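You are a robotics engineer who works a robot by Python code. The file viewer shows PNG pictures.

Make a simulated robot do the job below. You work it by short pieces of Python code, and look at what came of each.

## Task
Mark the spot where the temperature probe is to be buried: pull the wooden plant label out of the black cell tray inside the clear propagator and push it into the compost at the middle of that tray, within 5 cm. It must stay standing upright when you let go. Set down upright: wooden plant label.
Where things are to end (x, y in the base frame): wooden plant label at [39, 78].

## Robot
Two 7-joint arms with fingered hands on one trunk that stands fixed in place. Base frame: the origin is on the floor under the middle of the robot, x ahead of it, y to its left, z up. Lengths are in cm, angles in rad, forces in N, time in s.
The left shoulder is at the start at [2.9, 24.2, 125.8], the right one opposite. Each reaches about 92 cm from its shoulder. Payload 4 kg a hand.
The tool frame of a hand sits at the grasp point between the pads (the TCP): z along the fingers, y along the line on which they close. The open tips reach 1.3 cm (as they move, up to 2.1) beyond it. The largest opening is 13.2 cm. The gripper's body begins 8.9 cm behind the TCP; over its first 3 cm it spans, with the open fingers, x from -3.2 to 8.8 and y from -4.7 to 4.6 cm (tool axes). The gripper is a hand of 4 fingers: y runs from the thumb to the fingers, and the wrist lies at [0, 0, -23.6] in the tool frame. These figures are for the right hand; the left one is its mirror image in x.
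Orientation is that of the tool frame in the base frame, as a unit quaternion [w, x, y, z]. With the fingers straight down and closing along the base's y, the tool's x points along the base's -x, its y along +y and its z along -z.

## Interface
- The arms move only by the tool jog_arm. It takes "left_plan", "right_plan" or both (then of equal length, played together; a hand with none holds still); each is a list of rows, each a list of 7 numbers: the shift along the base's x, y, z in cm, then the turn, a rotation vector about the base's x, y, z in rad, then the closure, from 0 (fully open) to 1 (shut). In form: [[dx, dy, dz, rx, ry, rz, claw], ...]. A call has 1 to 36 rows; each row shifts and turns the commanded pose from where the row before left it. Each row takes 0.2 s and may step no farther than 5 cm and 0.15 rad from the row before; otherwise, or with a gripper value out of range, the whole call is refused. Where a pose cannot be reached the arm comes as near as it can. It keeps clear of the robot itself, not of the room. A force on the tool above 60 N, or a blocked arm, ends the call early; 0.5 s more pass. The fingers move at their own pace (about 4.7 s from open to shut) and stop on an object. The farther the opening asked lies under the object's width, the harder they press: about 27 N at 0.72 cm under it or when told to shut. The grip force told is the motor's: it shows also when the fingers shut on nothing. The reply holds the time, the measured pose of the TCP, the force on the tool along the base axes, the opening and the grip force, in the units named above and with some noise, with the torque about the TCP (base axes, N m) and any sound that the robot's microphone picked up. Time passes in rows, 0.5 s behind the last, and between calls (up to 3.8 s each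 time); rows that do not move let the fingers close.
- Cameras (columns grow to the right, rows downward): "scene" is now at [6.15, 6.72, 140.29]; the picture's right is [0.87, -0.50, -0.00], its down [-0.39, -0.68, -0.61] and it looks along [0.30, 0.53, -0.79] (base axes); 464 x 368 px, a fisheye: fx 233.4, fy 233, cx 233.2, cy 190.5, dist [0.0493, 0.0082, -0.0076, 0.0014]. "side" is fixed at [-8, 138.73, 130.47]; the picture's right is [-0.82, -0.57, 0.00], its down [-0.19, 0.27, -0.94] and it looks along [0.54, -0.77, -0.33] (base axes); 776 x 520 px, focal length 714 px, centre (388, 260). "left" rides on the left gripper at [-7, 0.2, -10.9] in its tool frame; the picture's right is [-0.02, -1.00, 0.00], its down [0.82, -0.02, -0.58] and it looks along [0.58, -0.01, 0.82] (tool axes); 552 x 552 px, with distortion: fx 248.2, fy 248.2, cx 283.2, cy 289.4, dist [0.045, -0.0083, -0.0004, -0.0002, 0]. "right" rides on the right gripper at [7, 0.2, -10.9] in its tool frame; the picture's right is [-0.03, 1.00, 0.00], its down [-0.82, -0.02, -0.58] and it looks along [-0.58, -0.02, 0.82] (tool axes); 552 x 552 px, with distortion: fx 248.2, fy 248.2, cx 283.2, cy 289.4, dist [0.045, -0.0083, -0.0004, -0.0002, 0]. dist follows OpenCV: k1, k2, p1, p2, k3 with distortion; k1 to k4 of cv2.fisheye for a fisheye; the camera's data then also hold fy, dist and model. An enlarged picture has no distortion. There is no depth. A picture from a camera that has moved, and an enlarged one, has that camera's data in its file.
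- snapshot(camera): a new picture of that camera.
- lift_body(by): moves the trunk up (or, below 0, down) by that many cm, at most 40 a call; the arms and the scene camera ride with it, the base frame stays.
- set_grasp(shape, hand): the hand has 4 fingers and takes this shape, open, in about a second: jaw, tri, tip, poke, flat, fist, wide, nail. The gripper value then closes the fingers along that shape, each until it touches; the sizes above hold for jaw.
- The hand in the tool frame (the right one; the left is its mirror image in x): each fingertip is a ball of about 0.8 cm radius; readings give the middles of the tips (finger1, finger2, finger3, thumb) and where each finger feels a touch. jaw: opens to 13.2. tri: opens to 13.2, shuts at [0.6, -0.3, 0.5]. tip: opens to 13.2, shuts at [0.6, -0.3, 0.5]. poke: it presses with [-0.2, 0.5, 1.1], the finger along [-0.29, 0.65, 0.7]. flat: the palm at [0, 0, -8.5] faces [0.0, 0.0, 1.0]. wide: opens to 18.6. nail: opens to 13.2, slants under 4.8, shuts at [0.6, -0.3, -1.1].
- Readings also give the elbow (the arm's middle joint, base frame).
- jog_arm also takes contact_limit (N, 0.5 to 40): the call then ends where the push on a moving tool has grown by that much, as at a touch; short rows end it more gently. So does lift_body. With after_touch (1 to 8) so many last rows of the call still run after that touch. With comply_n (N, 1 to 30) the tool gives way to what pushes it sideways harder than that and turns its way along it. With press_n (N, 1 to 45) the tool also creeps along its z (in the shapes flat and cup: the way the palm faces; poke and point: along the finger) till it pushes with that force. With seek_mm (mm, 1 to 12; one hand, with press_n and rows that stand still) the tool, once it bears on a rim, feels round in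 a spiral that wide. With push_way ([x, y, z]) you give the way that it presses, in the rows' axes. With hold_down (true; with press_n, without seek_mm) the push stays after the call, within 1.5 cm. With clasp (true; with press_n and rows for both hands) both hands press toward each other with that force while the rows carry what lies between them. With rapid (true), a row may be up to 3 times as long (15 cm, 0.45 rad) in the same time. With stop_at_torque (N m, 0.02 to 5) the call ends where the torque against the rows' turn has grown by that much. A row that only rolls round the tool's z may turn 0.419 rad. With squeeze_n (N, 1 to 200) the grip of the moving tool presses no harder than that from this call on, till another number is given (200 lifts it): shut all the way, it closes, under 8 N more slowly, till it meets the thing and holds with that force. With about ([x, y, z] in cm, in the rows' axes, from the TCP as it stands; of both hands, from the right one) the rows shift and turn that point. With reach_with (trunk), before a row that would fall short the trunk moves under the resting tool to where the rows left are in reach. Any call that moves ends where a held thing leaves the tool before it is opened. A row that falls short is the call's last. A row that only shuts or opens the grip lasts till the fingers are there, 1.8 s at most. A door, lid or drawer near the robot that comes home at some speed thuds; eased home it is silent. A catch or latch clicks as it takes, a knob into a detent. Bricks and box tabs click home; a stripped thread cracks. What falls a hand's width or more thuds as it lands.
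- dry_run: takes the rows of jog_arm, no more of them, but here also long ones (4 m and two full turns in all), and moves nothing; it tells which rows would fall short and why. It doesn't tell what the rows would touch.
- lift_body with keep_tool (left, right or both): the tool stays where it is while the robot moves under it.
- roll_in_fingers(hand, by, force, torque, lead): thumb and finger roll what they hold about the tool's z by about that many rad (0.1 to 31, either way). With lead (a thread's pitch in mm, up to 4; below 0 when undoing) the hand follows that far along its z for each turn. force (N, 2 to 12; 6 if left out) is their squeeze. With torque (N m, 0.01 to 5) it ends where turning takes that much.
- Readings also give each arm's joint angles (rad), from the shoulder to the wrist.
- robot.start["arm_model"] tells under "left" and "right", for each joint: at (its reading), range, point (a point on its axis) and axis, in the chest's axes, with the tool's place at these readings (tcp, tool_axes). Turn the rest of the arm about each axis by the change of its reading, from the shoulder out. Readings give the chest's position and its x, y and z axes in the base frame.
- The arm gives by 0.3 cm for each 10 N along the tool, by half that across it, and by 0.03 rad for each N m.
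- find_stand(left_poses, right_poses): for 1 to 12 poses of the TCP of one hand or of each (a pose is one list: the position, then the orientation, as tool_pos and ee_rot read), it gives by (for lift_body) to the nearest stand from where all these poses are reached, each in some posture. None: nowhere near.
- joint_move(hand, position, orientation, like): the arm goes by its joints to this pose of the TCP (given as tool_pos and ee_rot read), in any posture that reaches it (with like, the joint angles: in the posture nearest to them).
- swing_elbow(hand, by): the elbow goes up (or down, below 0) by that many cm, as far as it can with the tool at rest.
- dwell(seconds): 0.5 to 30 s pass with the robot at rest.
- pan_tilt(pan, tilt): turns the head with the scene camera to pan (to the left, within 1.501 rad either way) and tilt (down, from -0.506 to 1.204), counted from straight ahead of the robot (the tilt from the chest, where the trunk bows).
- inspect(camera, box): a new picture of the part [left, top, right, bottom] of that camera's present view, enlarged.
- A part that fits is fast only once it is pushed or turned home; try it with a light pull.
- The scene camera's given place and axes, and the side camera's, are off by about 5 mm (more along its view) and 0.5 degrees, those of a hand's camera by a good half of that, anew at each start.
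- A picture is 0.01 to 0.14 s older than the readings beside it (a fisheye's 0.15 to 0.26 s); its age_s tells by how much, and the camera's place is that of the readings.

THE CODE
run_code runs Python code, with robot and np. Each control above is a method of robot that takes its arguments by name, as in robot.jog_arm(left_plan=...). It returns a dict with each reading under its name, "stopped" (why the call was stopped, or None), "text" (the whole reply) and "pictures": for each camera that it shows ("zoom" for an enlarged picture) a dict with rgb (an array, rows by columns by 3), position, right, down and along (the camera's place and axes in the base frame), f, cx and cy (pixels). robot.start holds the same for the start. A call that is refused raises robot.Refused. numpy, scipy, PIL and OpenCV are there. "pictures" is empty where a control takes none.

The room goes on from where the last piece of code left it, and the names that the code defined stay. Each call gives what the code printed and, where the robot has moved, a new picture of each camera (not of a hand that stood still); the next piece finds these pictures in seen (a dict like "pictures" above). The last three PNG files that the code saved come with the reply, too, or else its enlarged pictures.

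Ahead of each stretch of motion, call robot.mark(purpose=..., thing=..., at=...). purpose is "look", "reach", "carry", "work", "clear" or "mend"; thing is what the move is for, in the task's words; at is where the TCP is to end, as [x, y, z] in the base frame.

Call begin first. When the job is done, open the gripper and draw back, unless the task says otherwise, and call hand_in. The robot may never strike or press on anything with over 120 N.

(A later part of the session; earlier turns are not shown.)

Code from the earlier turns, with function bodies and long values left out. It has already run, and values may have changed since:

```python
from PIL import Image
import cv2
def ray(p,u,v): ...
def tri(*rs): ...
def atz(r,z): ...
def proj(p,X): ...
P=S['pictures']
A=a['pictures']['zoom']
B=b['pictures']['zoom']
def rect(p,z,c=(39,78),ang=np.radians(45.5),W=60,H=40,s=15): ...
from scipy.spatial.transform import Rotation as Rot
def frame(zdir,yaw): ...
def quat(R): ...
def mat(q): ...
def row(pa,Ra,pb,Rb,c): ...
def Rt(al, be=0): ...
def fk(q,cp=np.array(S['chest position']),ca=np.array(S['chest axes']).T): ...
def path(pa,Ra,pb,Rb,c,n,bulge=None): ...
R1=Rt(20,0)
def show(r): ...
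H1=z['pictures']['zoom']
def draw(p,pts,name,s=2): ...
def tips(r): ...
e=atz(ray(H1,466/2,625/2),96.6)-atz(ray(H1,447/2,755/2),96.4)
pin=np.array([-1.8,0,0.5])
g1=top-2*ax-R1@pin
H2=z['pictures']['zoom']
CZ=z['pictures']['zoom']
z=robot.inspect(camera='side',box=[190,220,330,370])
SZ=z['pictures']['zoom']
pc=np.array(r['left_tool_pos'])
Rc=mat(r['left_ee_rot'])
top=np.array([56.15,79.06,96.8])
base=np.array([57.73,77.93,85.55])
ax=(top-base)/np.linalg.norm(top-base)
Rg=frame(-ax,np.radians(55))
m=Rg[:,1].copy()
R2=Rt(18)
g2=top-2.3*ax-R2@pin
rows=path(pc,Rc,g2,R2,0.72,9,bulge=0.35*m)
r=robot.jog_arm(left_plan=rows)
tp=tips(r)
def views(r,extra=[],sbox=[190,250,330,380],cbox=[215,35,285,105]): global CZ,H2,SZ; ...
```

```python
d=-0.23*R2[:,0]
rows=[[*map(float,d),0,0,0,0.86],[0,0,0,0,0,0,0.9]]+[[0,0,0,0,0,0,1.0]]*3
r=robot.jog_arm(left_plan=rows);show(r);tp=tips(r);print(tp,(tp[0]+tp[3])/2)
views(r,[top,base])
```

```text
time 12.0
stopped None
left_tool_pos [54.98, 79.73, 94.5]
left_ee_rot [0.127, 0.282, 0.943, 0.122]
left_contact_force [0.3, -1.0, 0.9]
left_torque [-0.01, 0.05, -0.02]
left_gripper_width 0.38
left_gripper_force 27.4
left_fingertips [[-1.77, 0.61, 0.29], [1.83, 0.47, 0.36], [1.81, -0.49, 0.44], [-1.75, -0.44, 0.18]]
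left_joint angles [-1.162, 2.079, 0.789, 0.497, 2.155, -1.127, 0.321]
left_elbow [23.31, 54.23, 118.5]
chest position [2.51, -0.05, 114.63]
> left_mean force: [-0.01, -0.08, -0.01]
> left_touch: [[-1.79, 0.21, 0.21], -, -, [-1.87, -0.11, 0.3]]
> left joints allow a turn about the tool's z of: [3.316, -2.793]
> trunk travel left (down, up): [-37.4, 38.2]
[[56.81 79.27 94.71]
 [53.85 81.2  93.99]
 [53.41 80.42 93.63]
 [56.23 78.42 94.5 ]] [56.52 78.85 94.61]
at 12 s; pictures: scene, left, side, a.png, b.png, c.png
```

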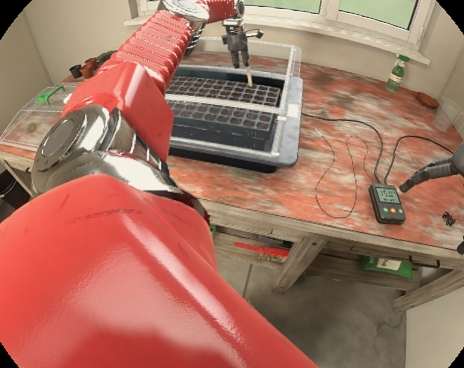

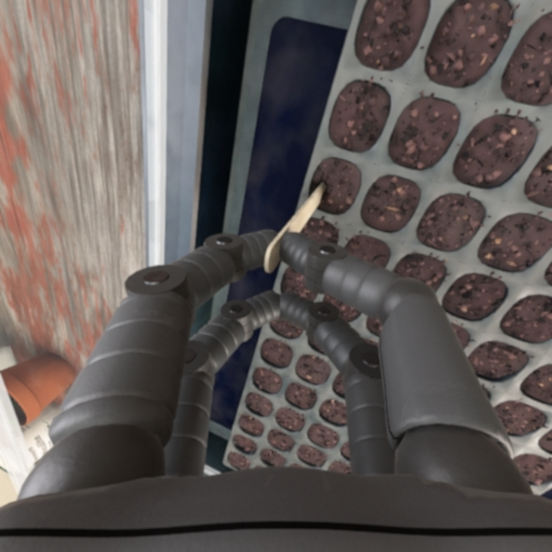

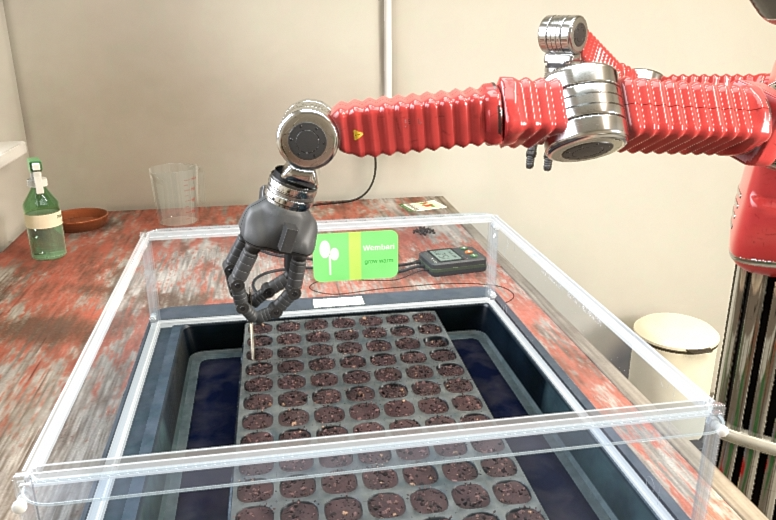

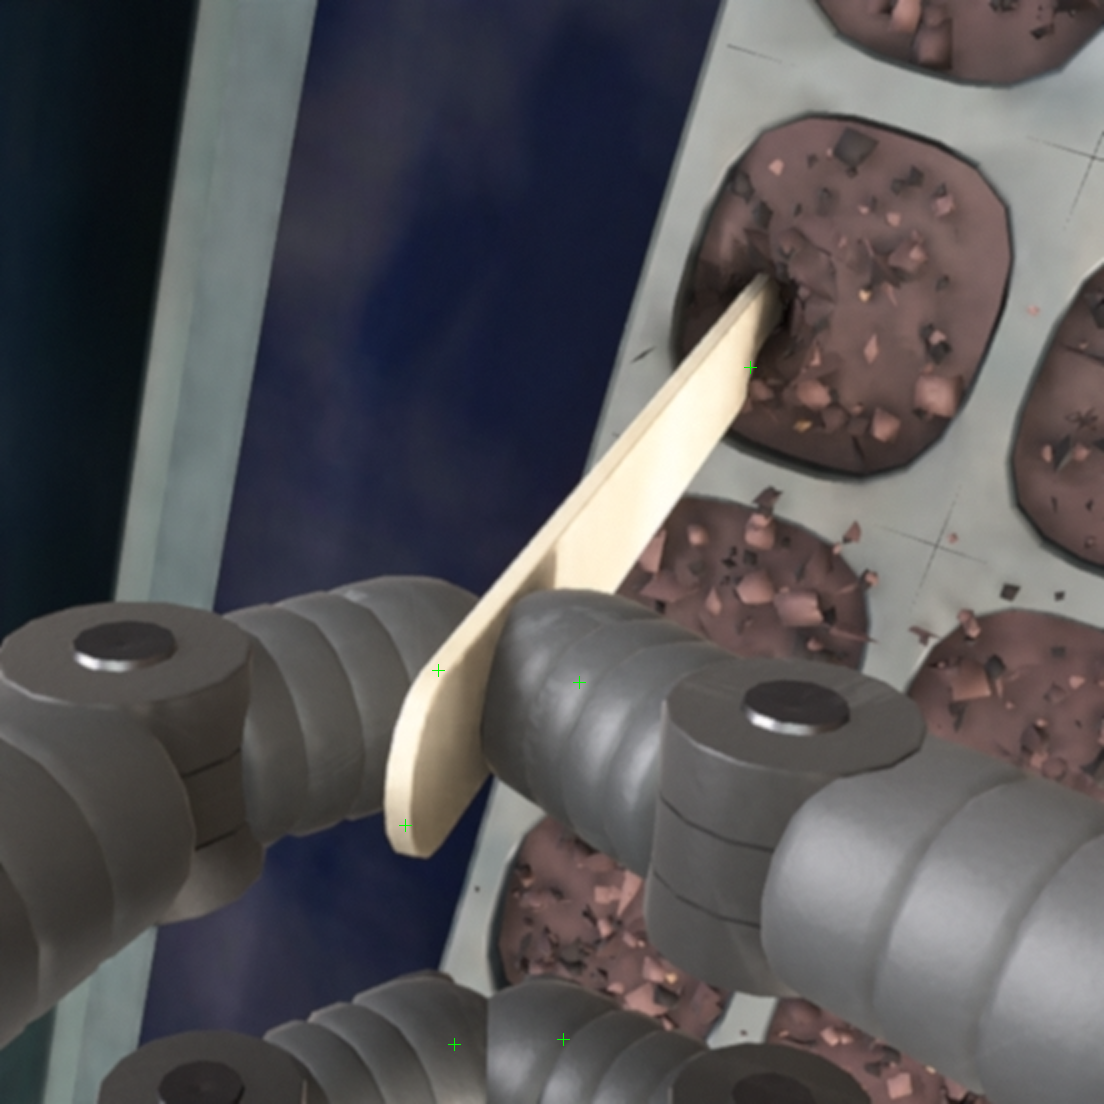

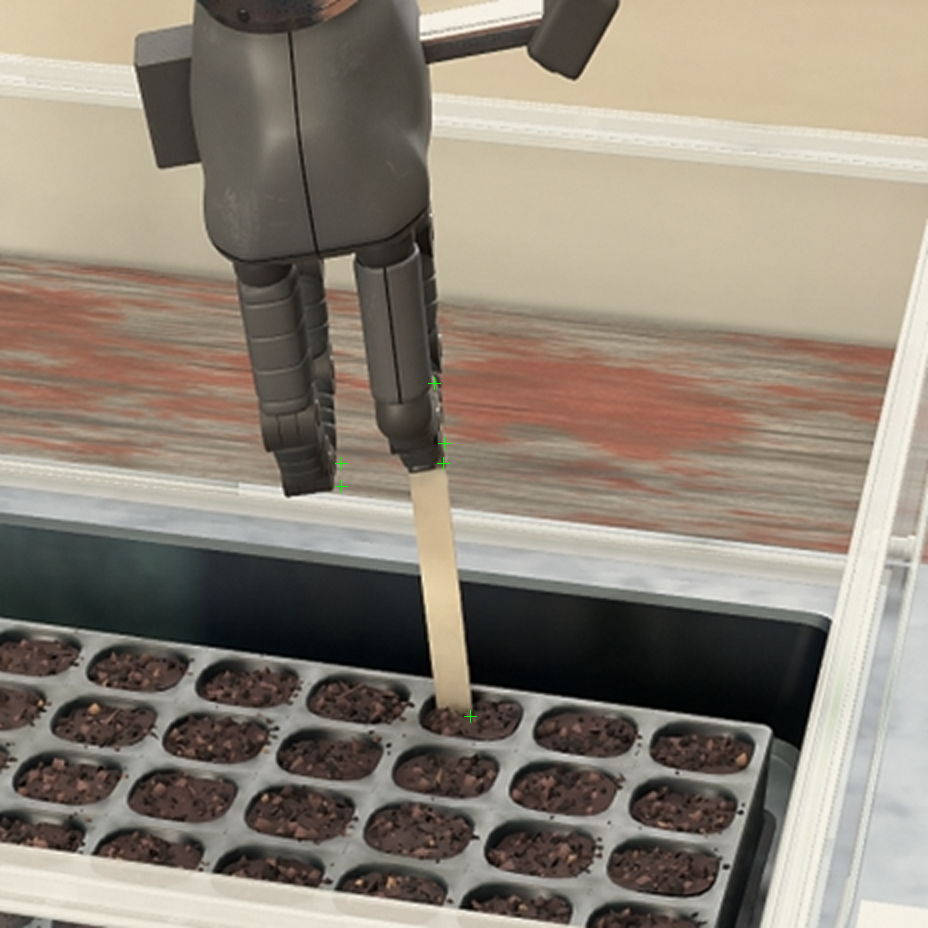

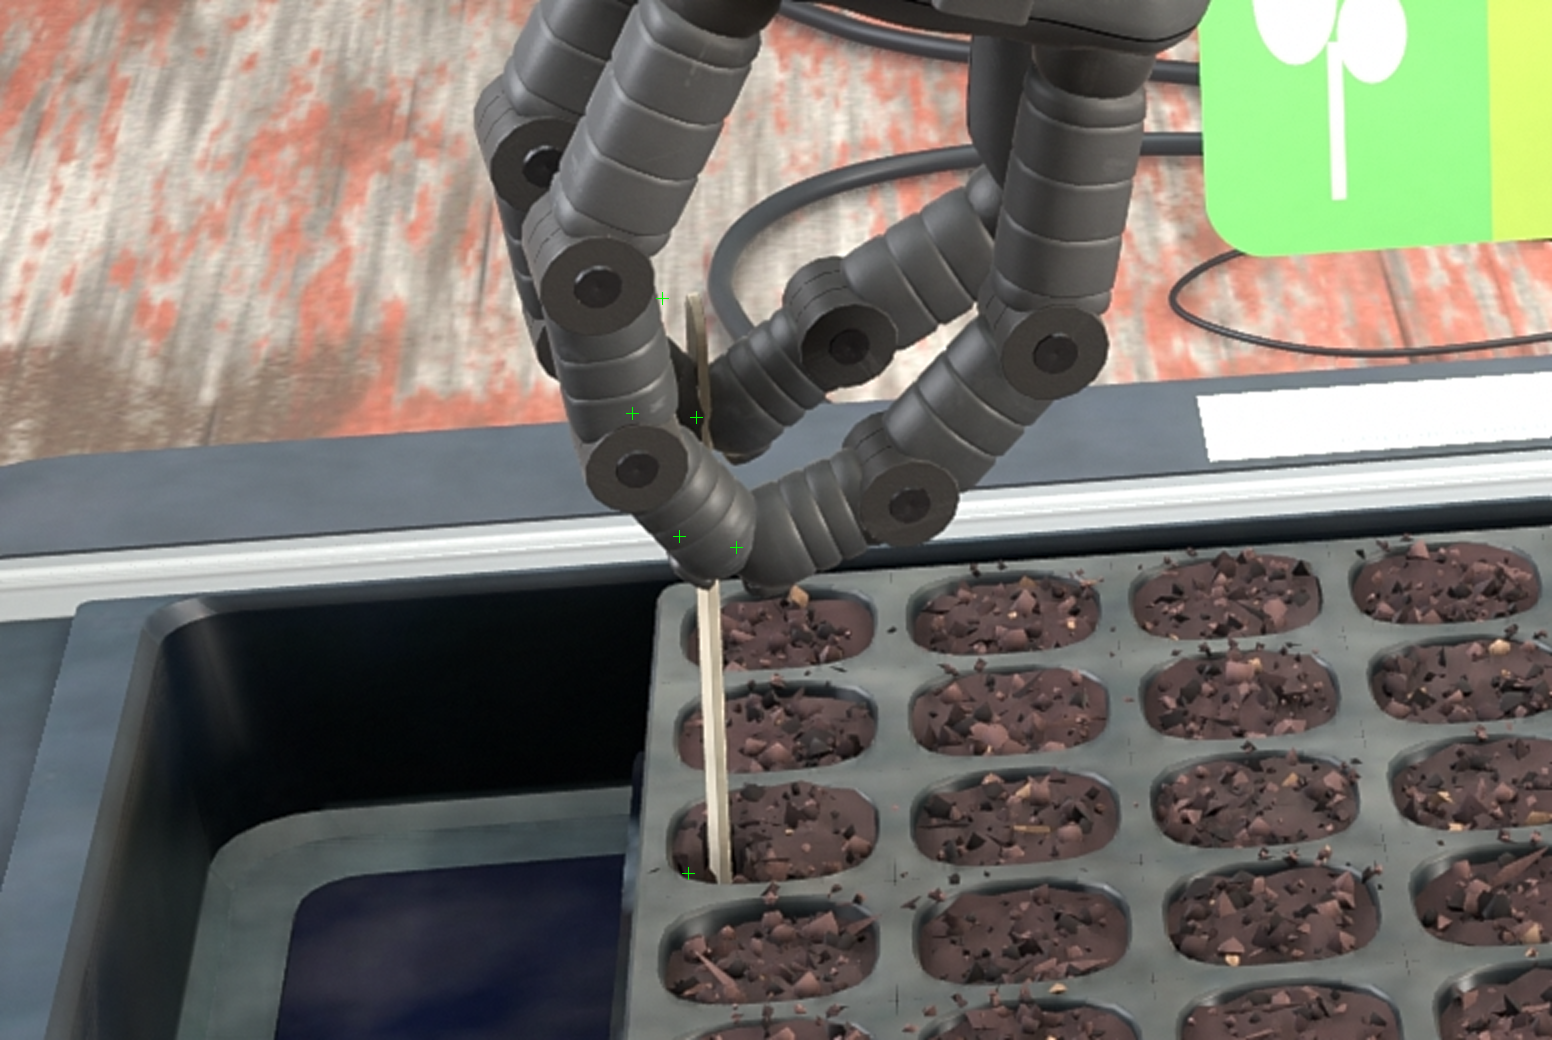

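```python
pc=np.array(r['left_tool_pos']);Rc=mat(r['left_ee_rot']);p_grip=pc.copy()
pe=pc+7.5*ax-0.5*m
rows=path(pc,Rc,pe,Rc,1.0,12,bulge=0.1*m)
t=robot.dry_run(left_plan=rows)['text'];print(t)
if t.startswith('every'):
    robot.mark(purpose='work',thing='wooden plant label',at=[float(v) for v in pe])
    r=robot.jog_arm(left_plan=rows);show(r);tp=tips(r);print(tp,(tp[0]+tp[3])/2)
    views(r,[],sbox=[180,220,330,380],cbox=[215,30,285,100])
```

```text
every row is in reach
left fingertips at the last pose, as now bent (base frame): [[55.5, 79.6, 102.2], [52.6, 81.6, 101.5], [52.1, 80.7, 101.2], [54.9, 78.7, 102.0]]
time 14.7
stopped None
left_tool_pos [53.5, 80.32, 101.91]
left_ee_rot [0.127, 0.282, 0.943, 0.123]
left_contact_force [0.6, 0.5, 0.2]
left_torque [0.01, 0.0, 0.0]
left_gripper_width 0.35
left_gripper_force 26.9
left_fingertips [[-1.76, 0.47, 0.38], [1.83, 0.47, 0.36], [1.81, -0.49, 0.44], [-1.79, -0.56, 0.26]]
left_joint angles [-0.99, 2.084, 0.761, 0.471, 2.079, -1.265, 0.309]
left_elbow [22.21, 53.68, 121.53]
chest position [2.49, -0.06, 114.63]
> left_touch: [[-1.85, 0.08, 0.26], -, -, [-1.79, -0.14, 0.29]]
> left joints allow a turn about the tool's z of: [3.316, -2.618]
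> trunk travel left (down, up): [-37.4, 38.2]
[[ 55.28  79.77 102.  ]
 [ 52.37  81.79 101.4 ]
 [ 51.93  81.01 101.04]
 [ 54.75  78.9  101.8 ]] [ 55.01  79.34 101.9 ]
at 15 s; pictures: scene, left, side, a.png, b.png, c.png
```

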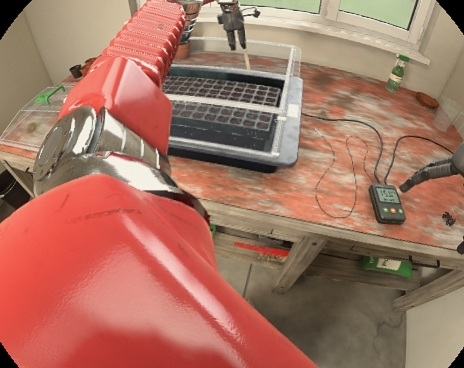

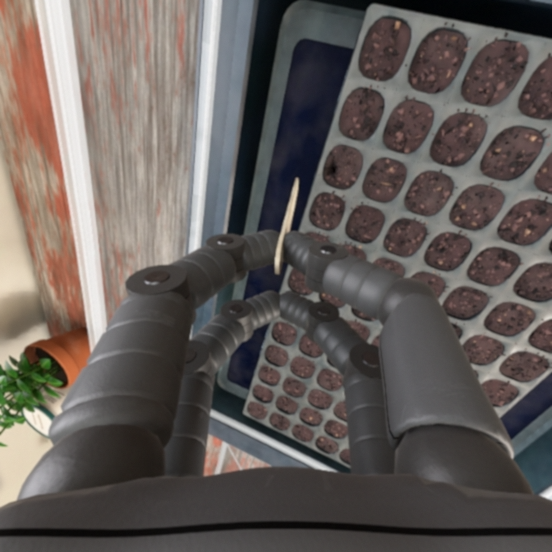

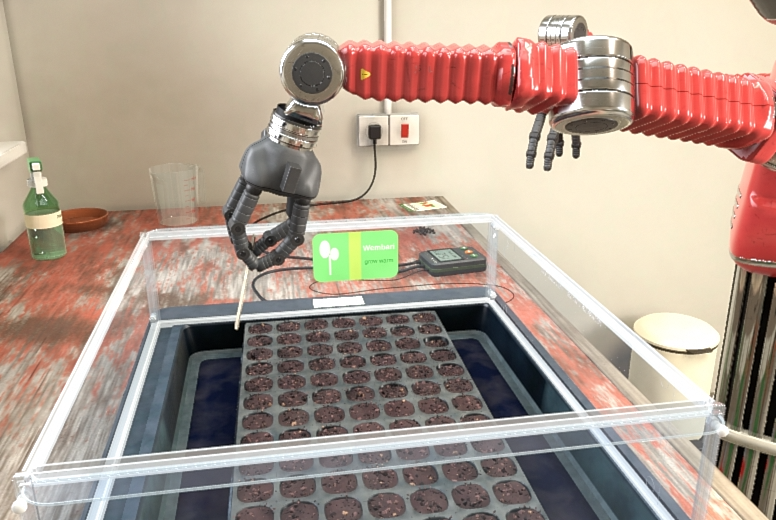

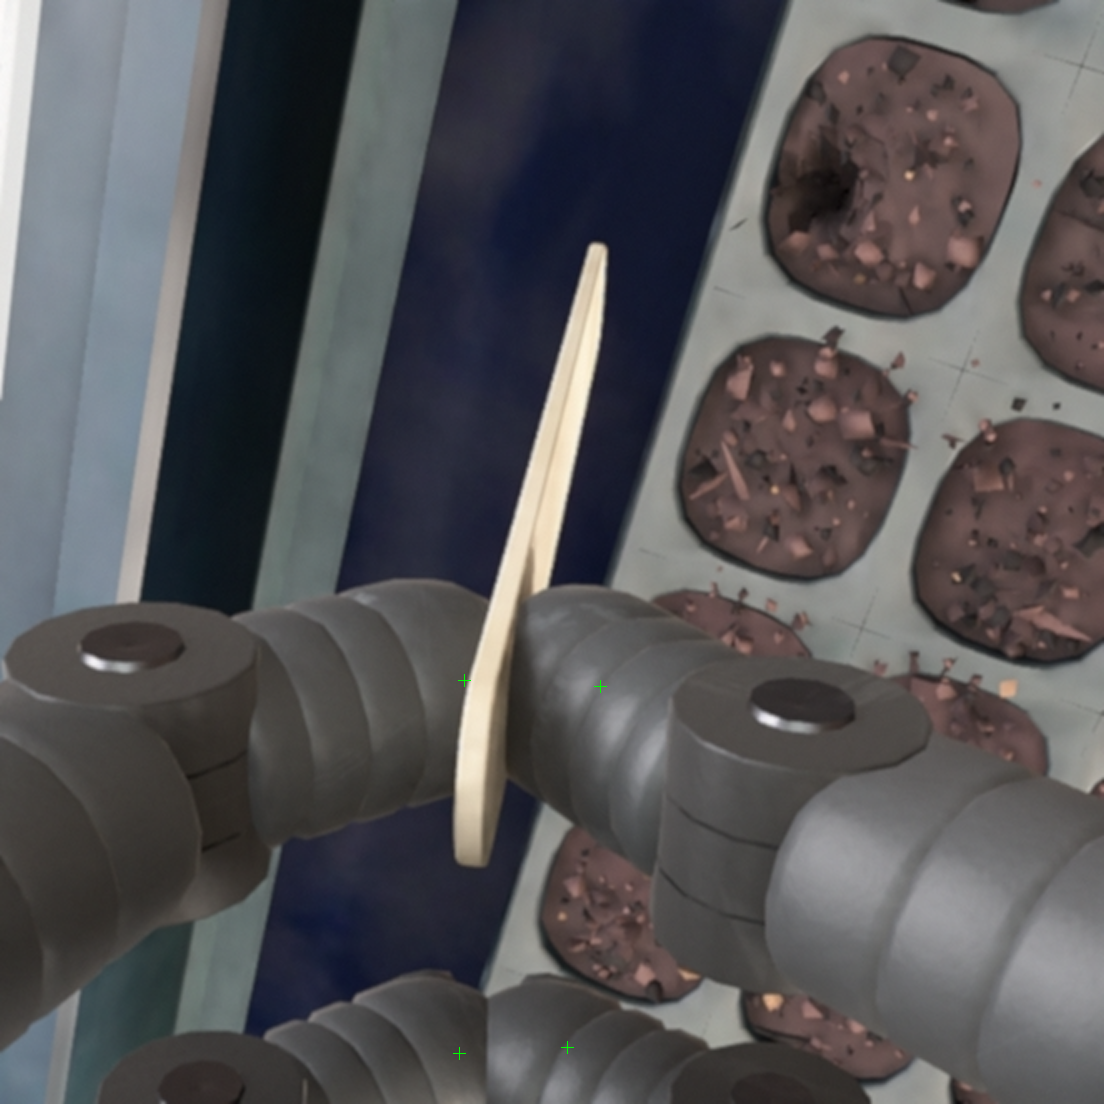

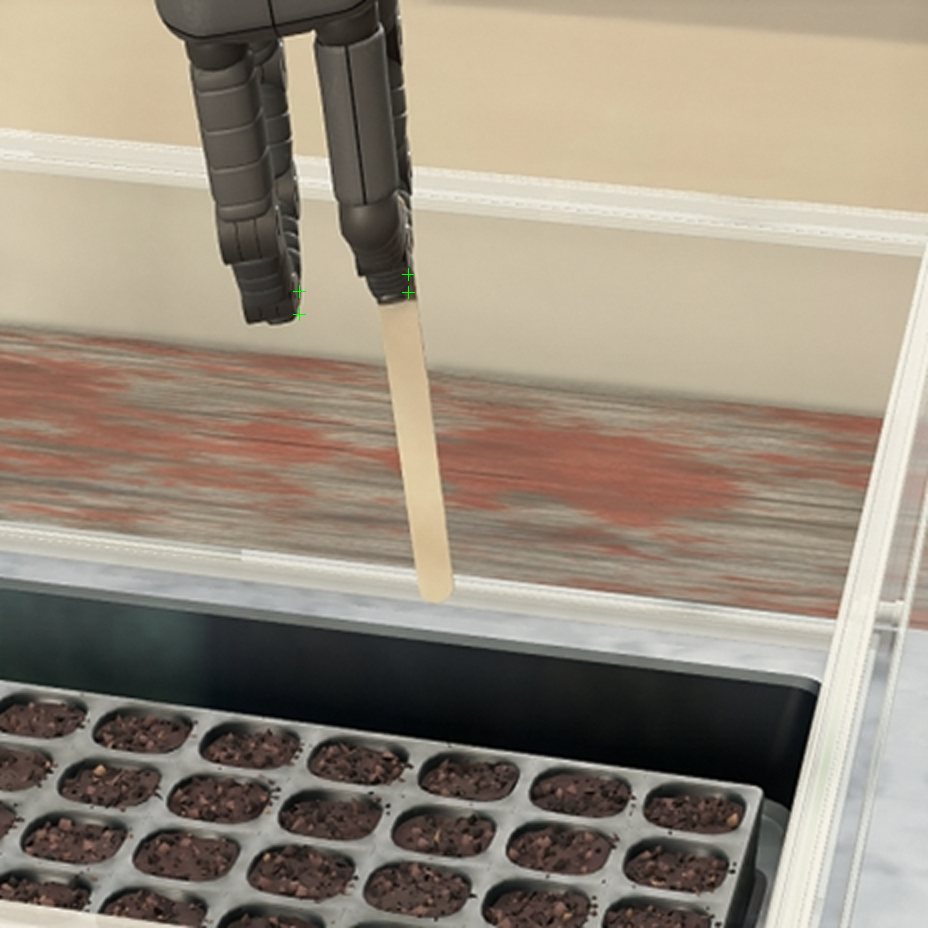

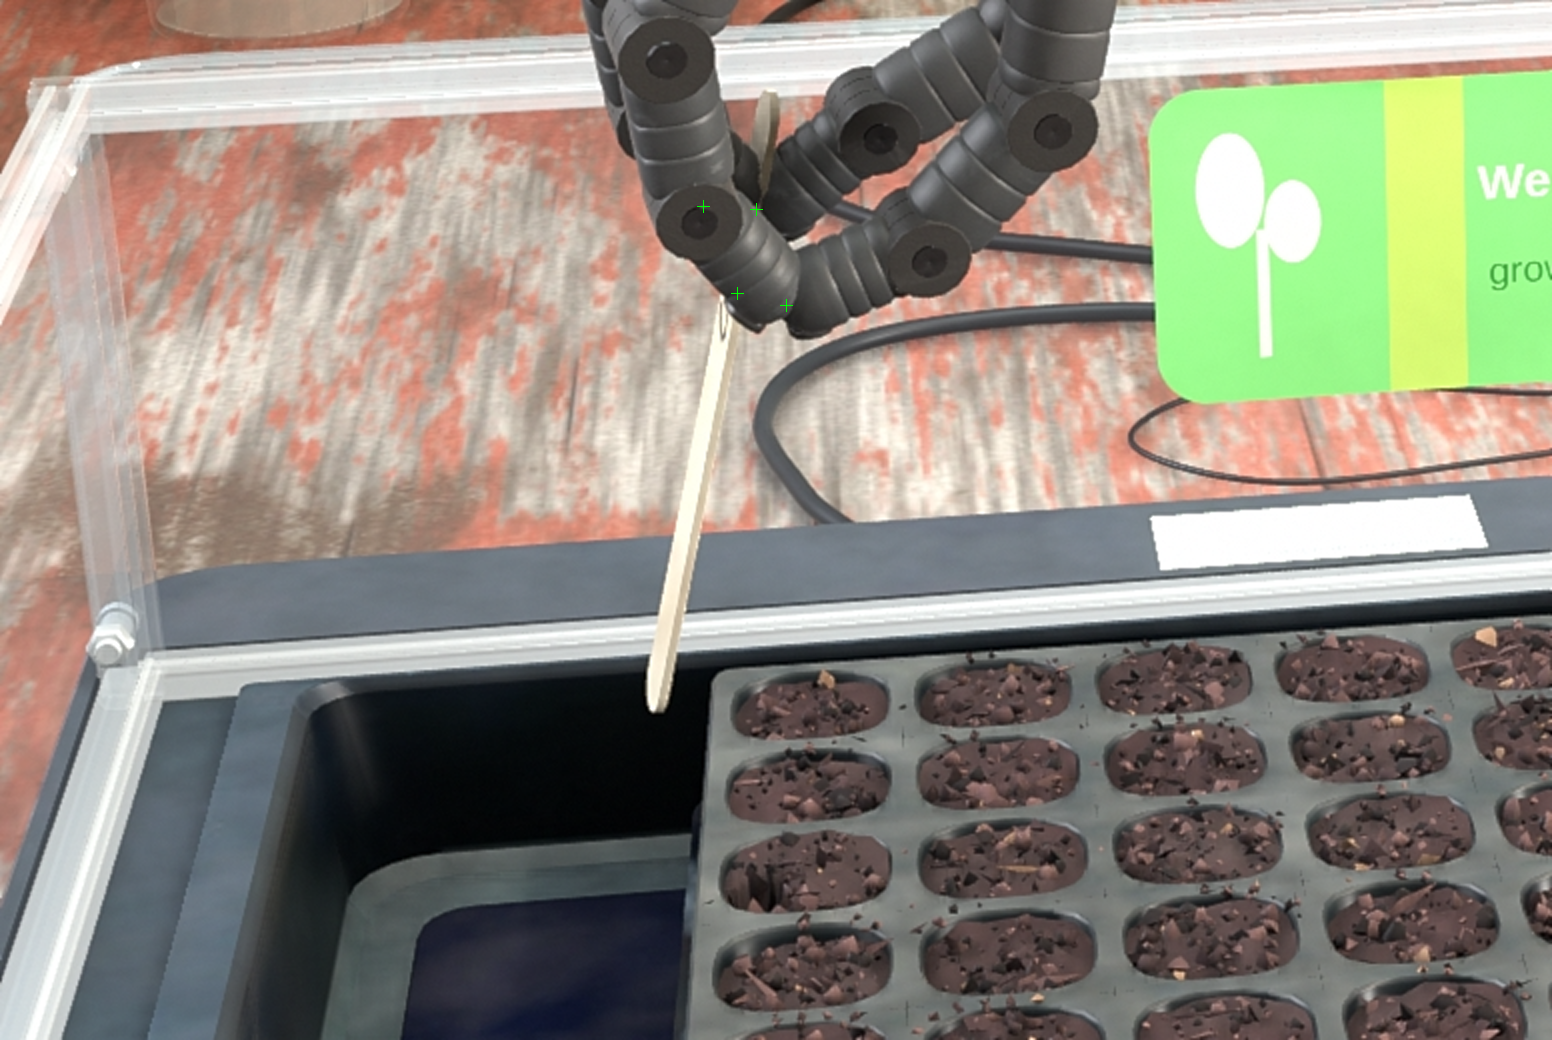

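```python
off=np.array([0.85,-0.18,-0.4])
def rayc(p,u,v):
    o,d=ray(p,u,v);return o+off,d
pc=np.array(r['left_tool_pos']);Rc=mat(r['left_ee_rot'])
tipW,e=tri(rayc(SZ,657/2,712/2),rayc(CZ,438/2,603/2),ray(H2,597/2,255/2));print(tipW,e)
topW,e=tri(rayc(SZ,770/2,91/2),ray(H2,472/2,835/2));print(topW,e)
tipT=Rc.T@(tipW-pc);topT=Rc.T@(topW-pc);print(tipT,topT,np.linalg.norm(tipT-topT))
aT=(tipT-topT)/np.linalg.norm(tipT-topT);print(aT)
def rect2(p,z,c=(39,78),ang=np.radians(44),W=24,H=24,s=25):
    n=np.array([np.cos(ang),np.sin(ang)]);t=np.array([np.sin(ang),-np.cos(ang)])
    uu,vv=np.meshgrid((np.arange(W*s)-W*s/2)/s,-(np.arange(H*s)-H*s/2)/s)
    X=np.stack([c[0]+uu*t[0]+vv*n[0],c[1]+uu*t[1]+vv*n[1],np.full_like(uu,z)],-1)-p['position']
    d=X@p['along'];u=X@p['right']/d*p['f']+p['cx'];v=X@p['down']/d*p['f']+p['cy']
    im=cv2.remap(p['rgb'],u.astype('f4'),v.astype('f4'),cv2.INTER_CUBIC)
    cv2.drawMarker(im,(W*s//2,H*s//2),(0,255,0),cv2.MARKER_CROSS,20,1)
    return im
def shifted(p):
    q=dict(p);q['position']=p['position']+off;return q
u=proj(seen['left'],[39,78,85.7]);print(u)
H3=robot.inspect(camera='left',box=[int(u[0]-90),int(u[1]-110),int(u[0]+90),int(u[1]+70)])['pictures']['zoom']
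Image.fromarray(np.hstack([rect2(shifted(A),85.7),rect2(shifted(B),85.7),rect2(H3,85.7)])).save('a.png')
```

```text
[58.42 79.99 90.6 ] [0.27, 0.13, 0.27]
[ 54.49  79.29 104.13] [0.04, 0.04]
[-2.24 -1.23 12.07] [-1.76  0.33 -1.94] 14.101907309245272
[-0.03 -0.11  0.99]
[401.08 328.58]
at 15 s; pictures: a.png
```

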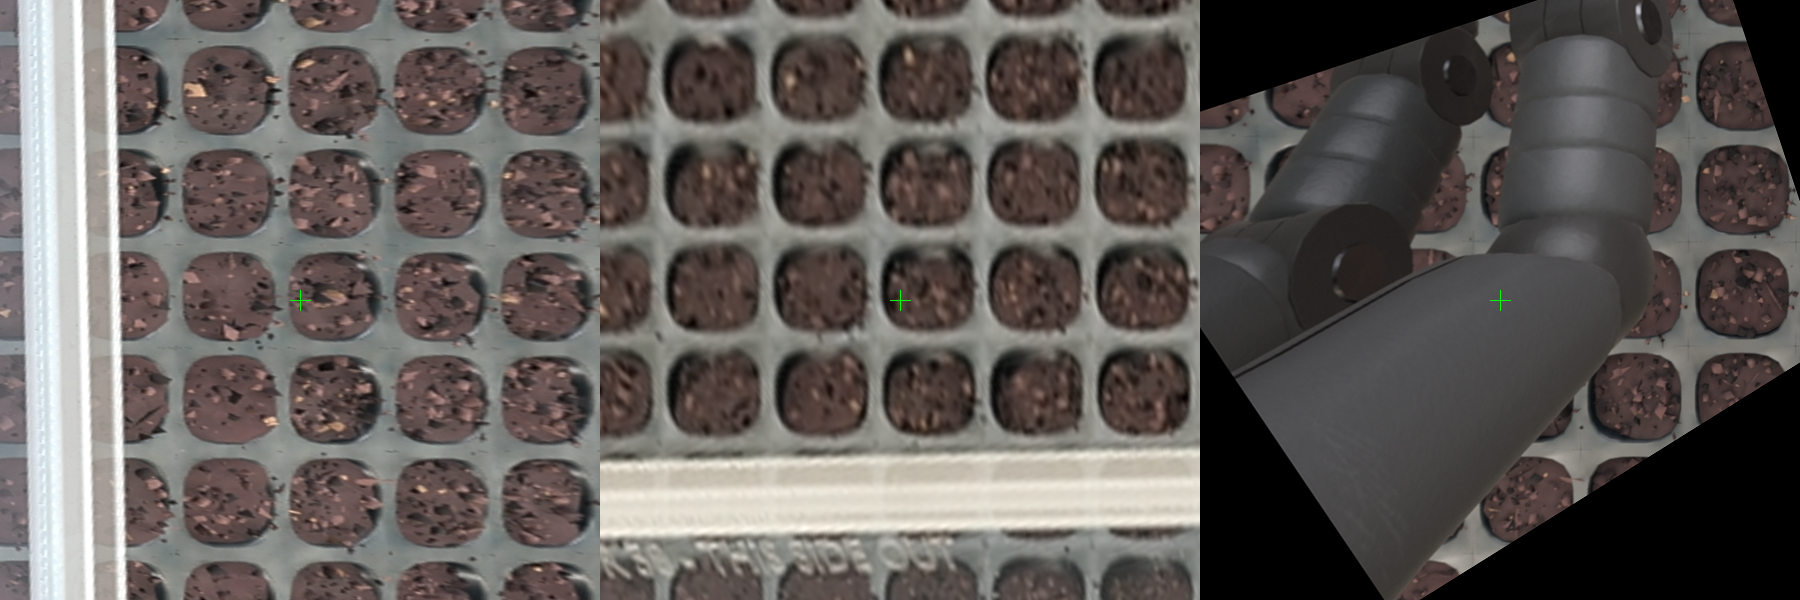

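```python
def upright(Rc,aT):
    a=Rc@aT;v=np.cross(a,[0,0,-1.]);an=np.arcsin(np.linalg.norm(v))
    return Rot.from_rotvec(v/np.linalg.norm(v)*an).as_matrix()@Rc
R3=upright(Rc,aT);cell=np.array([39.9,77.4])
p3=np.array([*cell,87.7])-R3@tipT;print(p3,R3)
rows=path(pc,Rc,p3,R3,1.0,14,bulge=[0,0,1.0])
t=robot.dry_run(left_plan=rows+[[0,0,-6.5,0,0,0,1],[0,0,14,0,0,0,0.7]])['text'];print(t)
if t.startswith('every'):
    robot.mark(purpose='carry',thing='wooden plant label',at=[float(v) for v in p3])
    r=robot.jog_arm(left_plan=rows);show(r)
    pc=np.array(r['left_tool_pos']);Rc=mat(r['left_ee_rot'])
    u=proj(P['side'],[*cell,94]);print(u)
    views(r,[pc+Rc@tipT,pc+Rc@topT,[*cell,85.5]],sbox=[int(u[0]-80),int(u[1]-85),int(u[0]+80),int(u[1]+85)],cbox=[175,35,250,110])
```

```text
[38.33 78.33 99.9 ] [[-0.83  0.56  0.03]
 [ 0.56  0.82  0.11]
 [ 0.03  0.11 -0.99]]
every row is in reach
left fingertips at the last pose, as now bent (base frame): [[40.3, 77.5, 107.2], [37.3, 79.6, 107.2], [36.7, 78.7, 107.1], [39.7, 76.6, 107.2]]
time 17.9
stopped None
left_tool_pos [38.45, 78.16, 99.92]
left_ee_rot [0.0, 0.293, 0.954, 0.057]
left_contact_force [-0.4, 0.1, -0.2]
left_torque [-0.03, -0.01, -0.01]
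left_gripper_width 0.28
left_gripper_force 27.3
left_fingertips [[-1.78, 0.46, 0.13], [1.83, 0.47, 0.36], [1.81, -0.49, 0.44], [-1.82, -0.69, 0.26]]
left_joint angles [-0.363, 1.71, 0.536, 1.059, 1.562, -1.62, 0.527]
left_elbow [9.48, 58.96, 119.19]
chest position [2.49, -0.06, 114.63]
> left_touch: [[-1.8, 0.04, 0.24], -, -, [-1.84, -0.2, 0.33]]
> left joints allow a turn about the tool's z of: [3.491, -2.443]
> trunk travel left (down, up): [-37.4, 38.2]
[354.07 333.47]
at 18 s; pictures: scene, left, side, a.png, b.png, c.png
```

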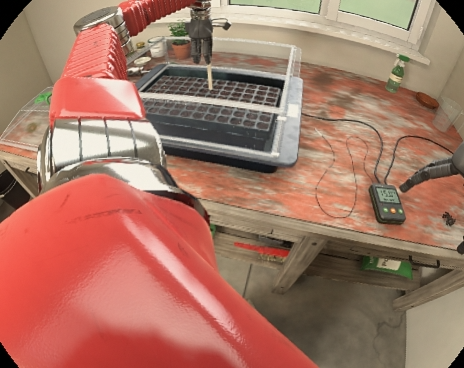

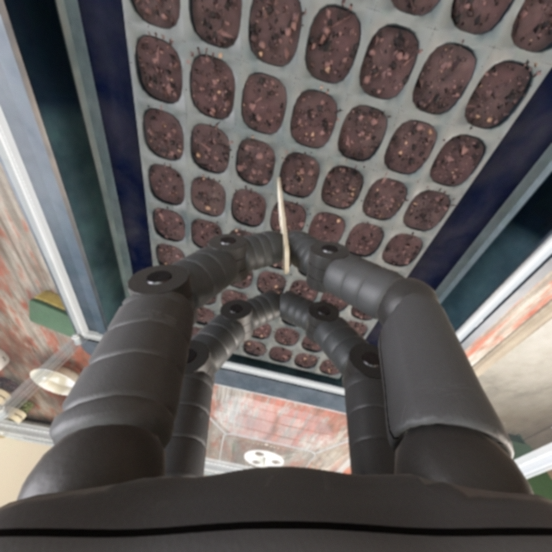

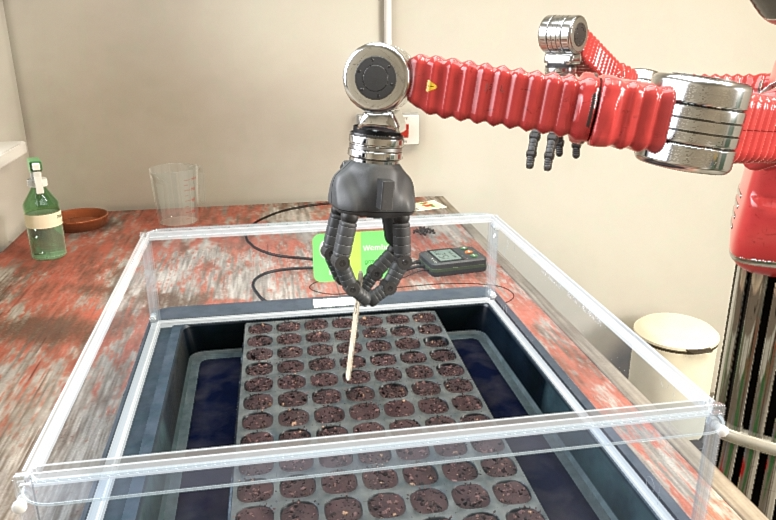

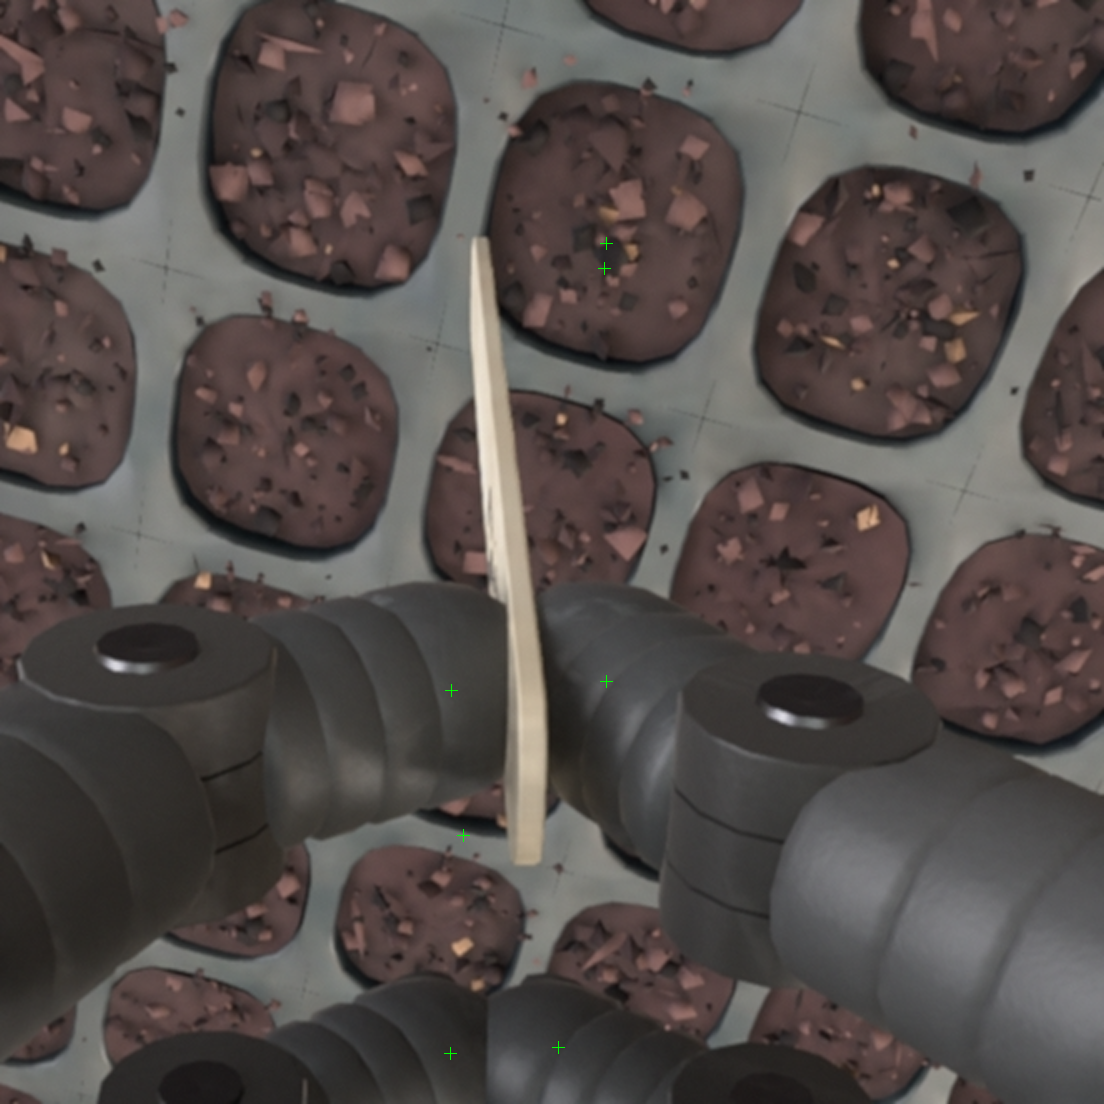

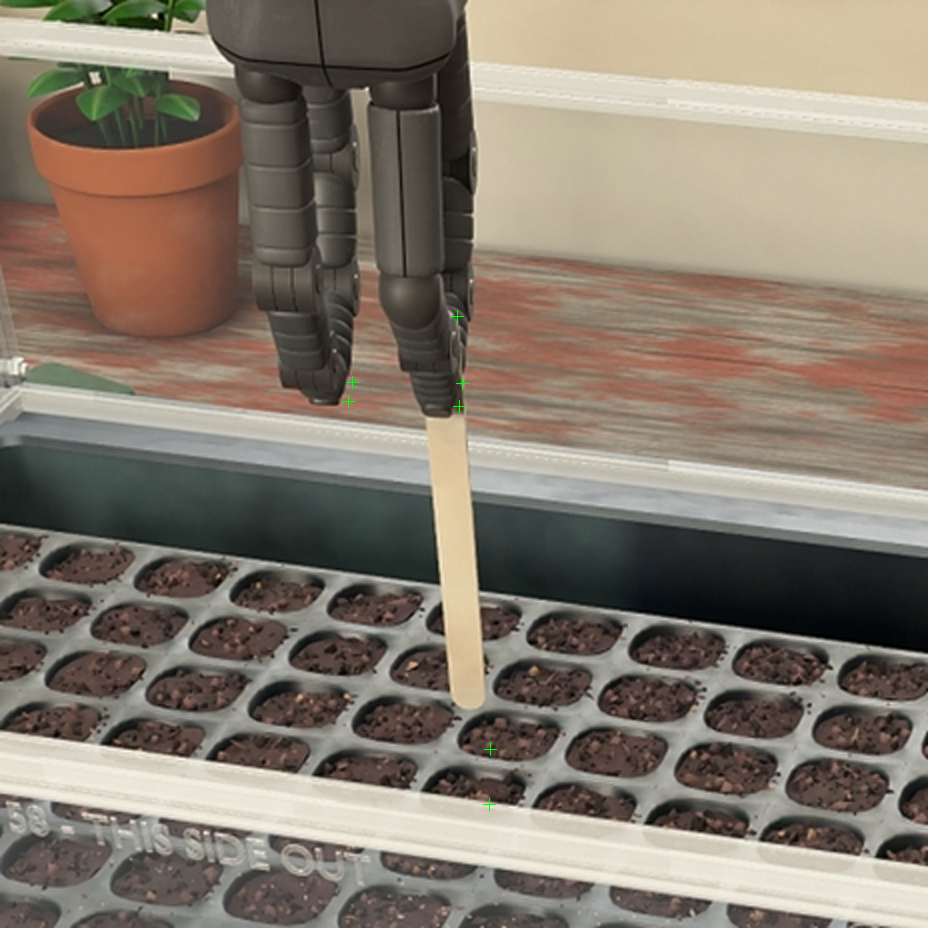

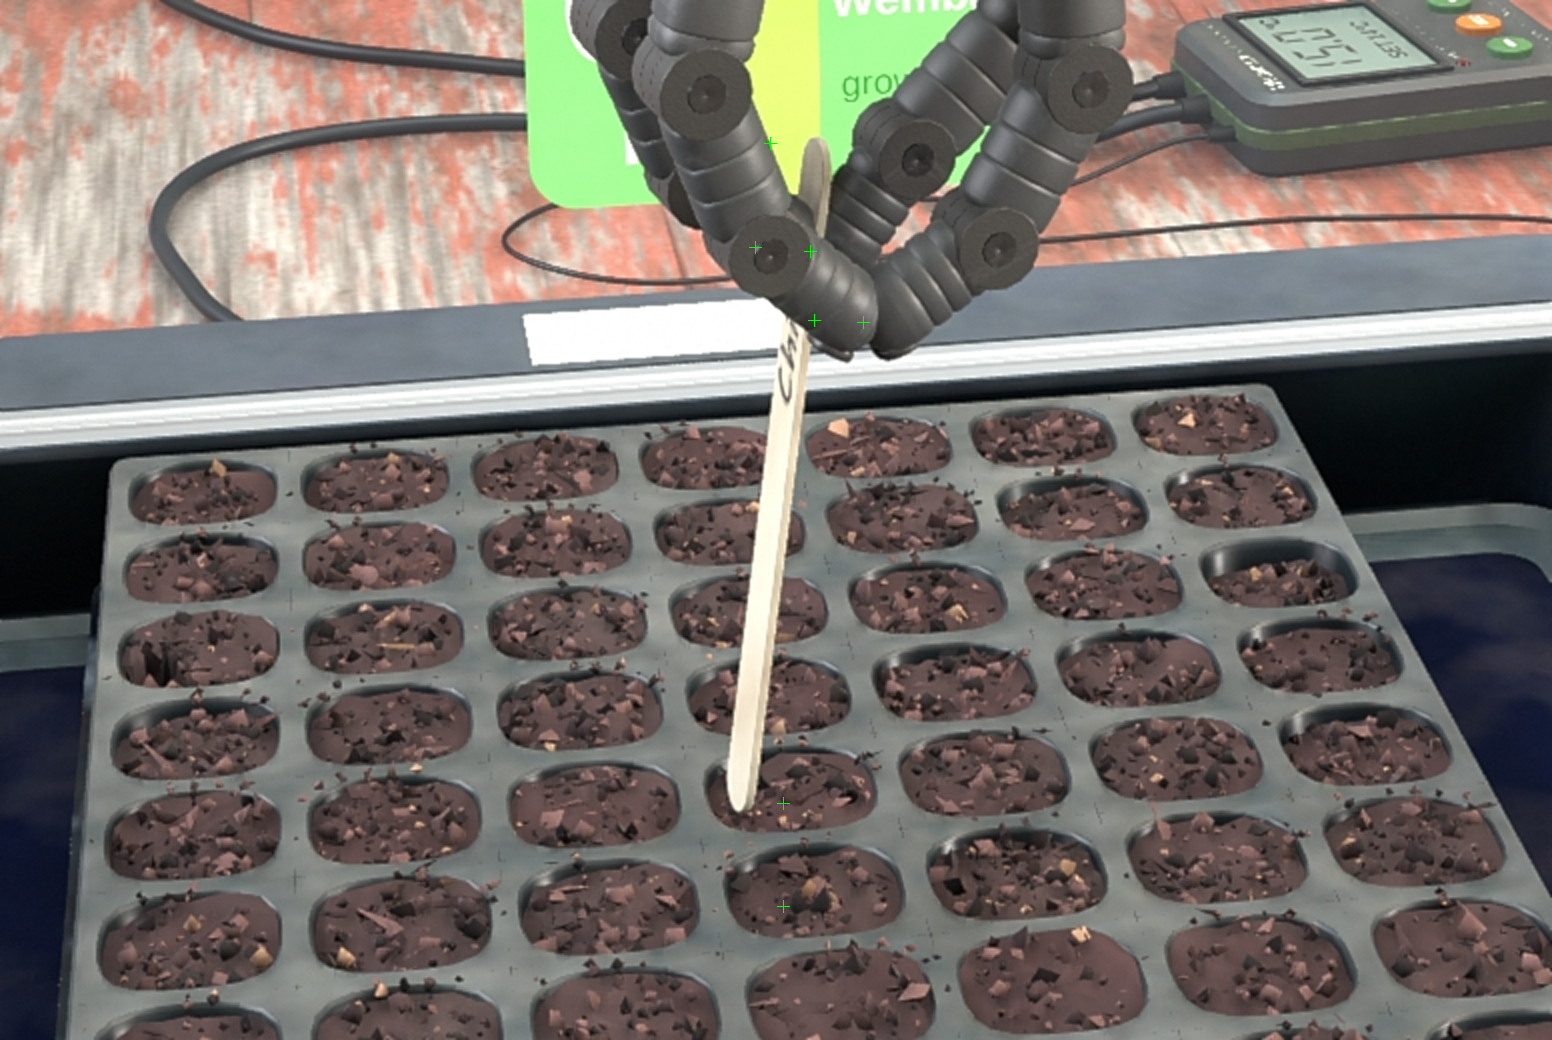

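```python
tipW,e=tri(rayc(SZ,740/2,811/2),rayc(CZ,468/2,710/2),ray(H2,481/2,252/2));print(tipW,e)
topW,e=tri(rayc(SZ,818/2,139/2),ray(H2,526/2,835/2));print(topW,e)
tipT=Rc.T@(tipW-pc);topT=Rc.T@(topW-pc);print(tipT,topT,np.linalg.norm(tipT-topT))
aT=(tipT-topT)/np.linalg.norm(tipT-topT);print(aT)
print('cell',atz(ray(H2,614/2,228/2),85.7))
H4=robot.inspect(camera='left',box=[205,140,375,310])['pictures']['zoom'];draw(H4,[tipW,topW],'a.png')
```

```text
[40.9  78.54 87.92] [0.15, 0.17, 0.19]
[ 39.79  76.94 101.71] [0.02, 0.02]
[-2.22  0.37 12.04] [-1.73 -0.06 -1.86] 13.922121143831205
[-0.03  0.03  1.  ]
cell [40.05 77.17 85.7 ]
at 18 s; pictures: a.png
```

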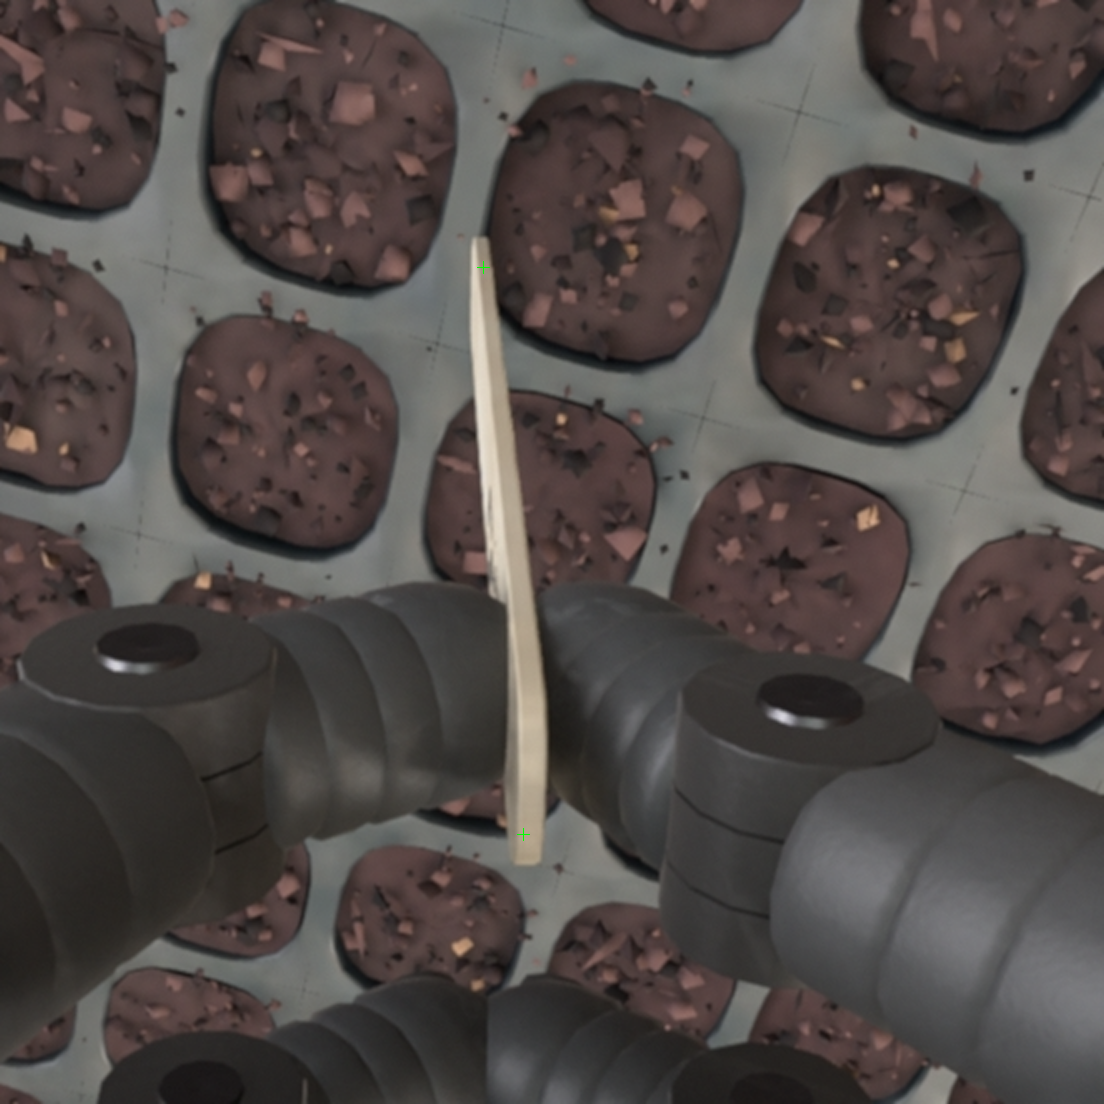

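```python
cell=np.array([39.95,77.27])
R4=upright(Rc,aT);p4=np.array([*cell,86.2])-R4@tipT;print(p4,R4)
rows=path(pc,Rc,p4,R4,1.0,6)
t=robot.dry_run(left_plan=rows+[[0,0,-5,0,0,0,1],[0,0,10,0,0,0,0.7]])['text'];print(t)
if t.startswith('every'):
    robot.mark(purpose='carry',thing='wooden plant label',at=[float(v) for v in p4])
    r=robot.jog_arm(left_plan=rows);show(r)
    pc=np.array(r['left_tool_pos']);Rc=mat(r['left_ee_rot'])
    SB=[274,255,434,425];CB=[175,35,250,110]
    views(r,[pc+Rc@tipT,pc+Rc@topT,[*cell,85.5]],sbox=SB,cbox=CB)
```

```text
[38.47 78.28 98.32] [[-0.83  0.56 -0.05]
 [ 0.56  0.83 -0.01]
 [ 0.03 -0.03 -1.  ]]
every row is in reach
left fingertips at the last pose, as now bent (base frame): [[40.2, 77.5, 103.1], [37.3, 79.6, 103.0], [36.7, 78.8, 103.0], [39.6, 76.6, 103.0]]
time 19.5
stopped None
left_tool_pos [38.47, 78.15, 98.48]
left_ee_rot [-0.02, 0.295, 0.955, -0.006]
left_contact_force [0.4, 0.4, 0.8]
left_torque [0.02, 0.01, 0.0]
left_gripper_width 0.31
left_gripper_force 26.5
left_fingertips [[-1.78, 0.46, 0.13], [1.83, 0.47, 0.36], [1.81, -0.49, 0.44], [-1.82, -0.69, 0.26]]
left_joint angles [-0.614, 1.845, 0.538, 0.834, 1.827, -1.607, 0.396]
left_elbow [13.6, 58.02, 121.38]
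chest position [2.47, -0.06, 114.63]
> left_touch: [[-1.79, -0.17, 0.15], -, -, [-1.78, -0.23, 0.26]]
> left joints allow a turn about the tool's z of: [3.316, -2.618]
> trunk travel left (down, up): [-37.4, 38.2]
at 19 s; pictures: scene, left, side, a.png, b.png, c.png
```

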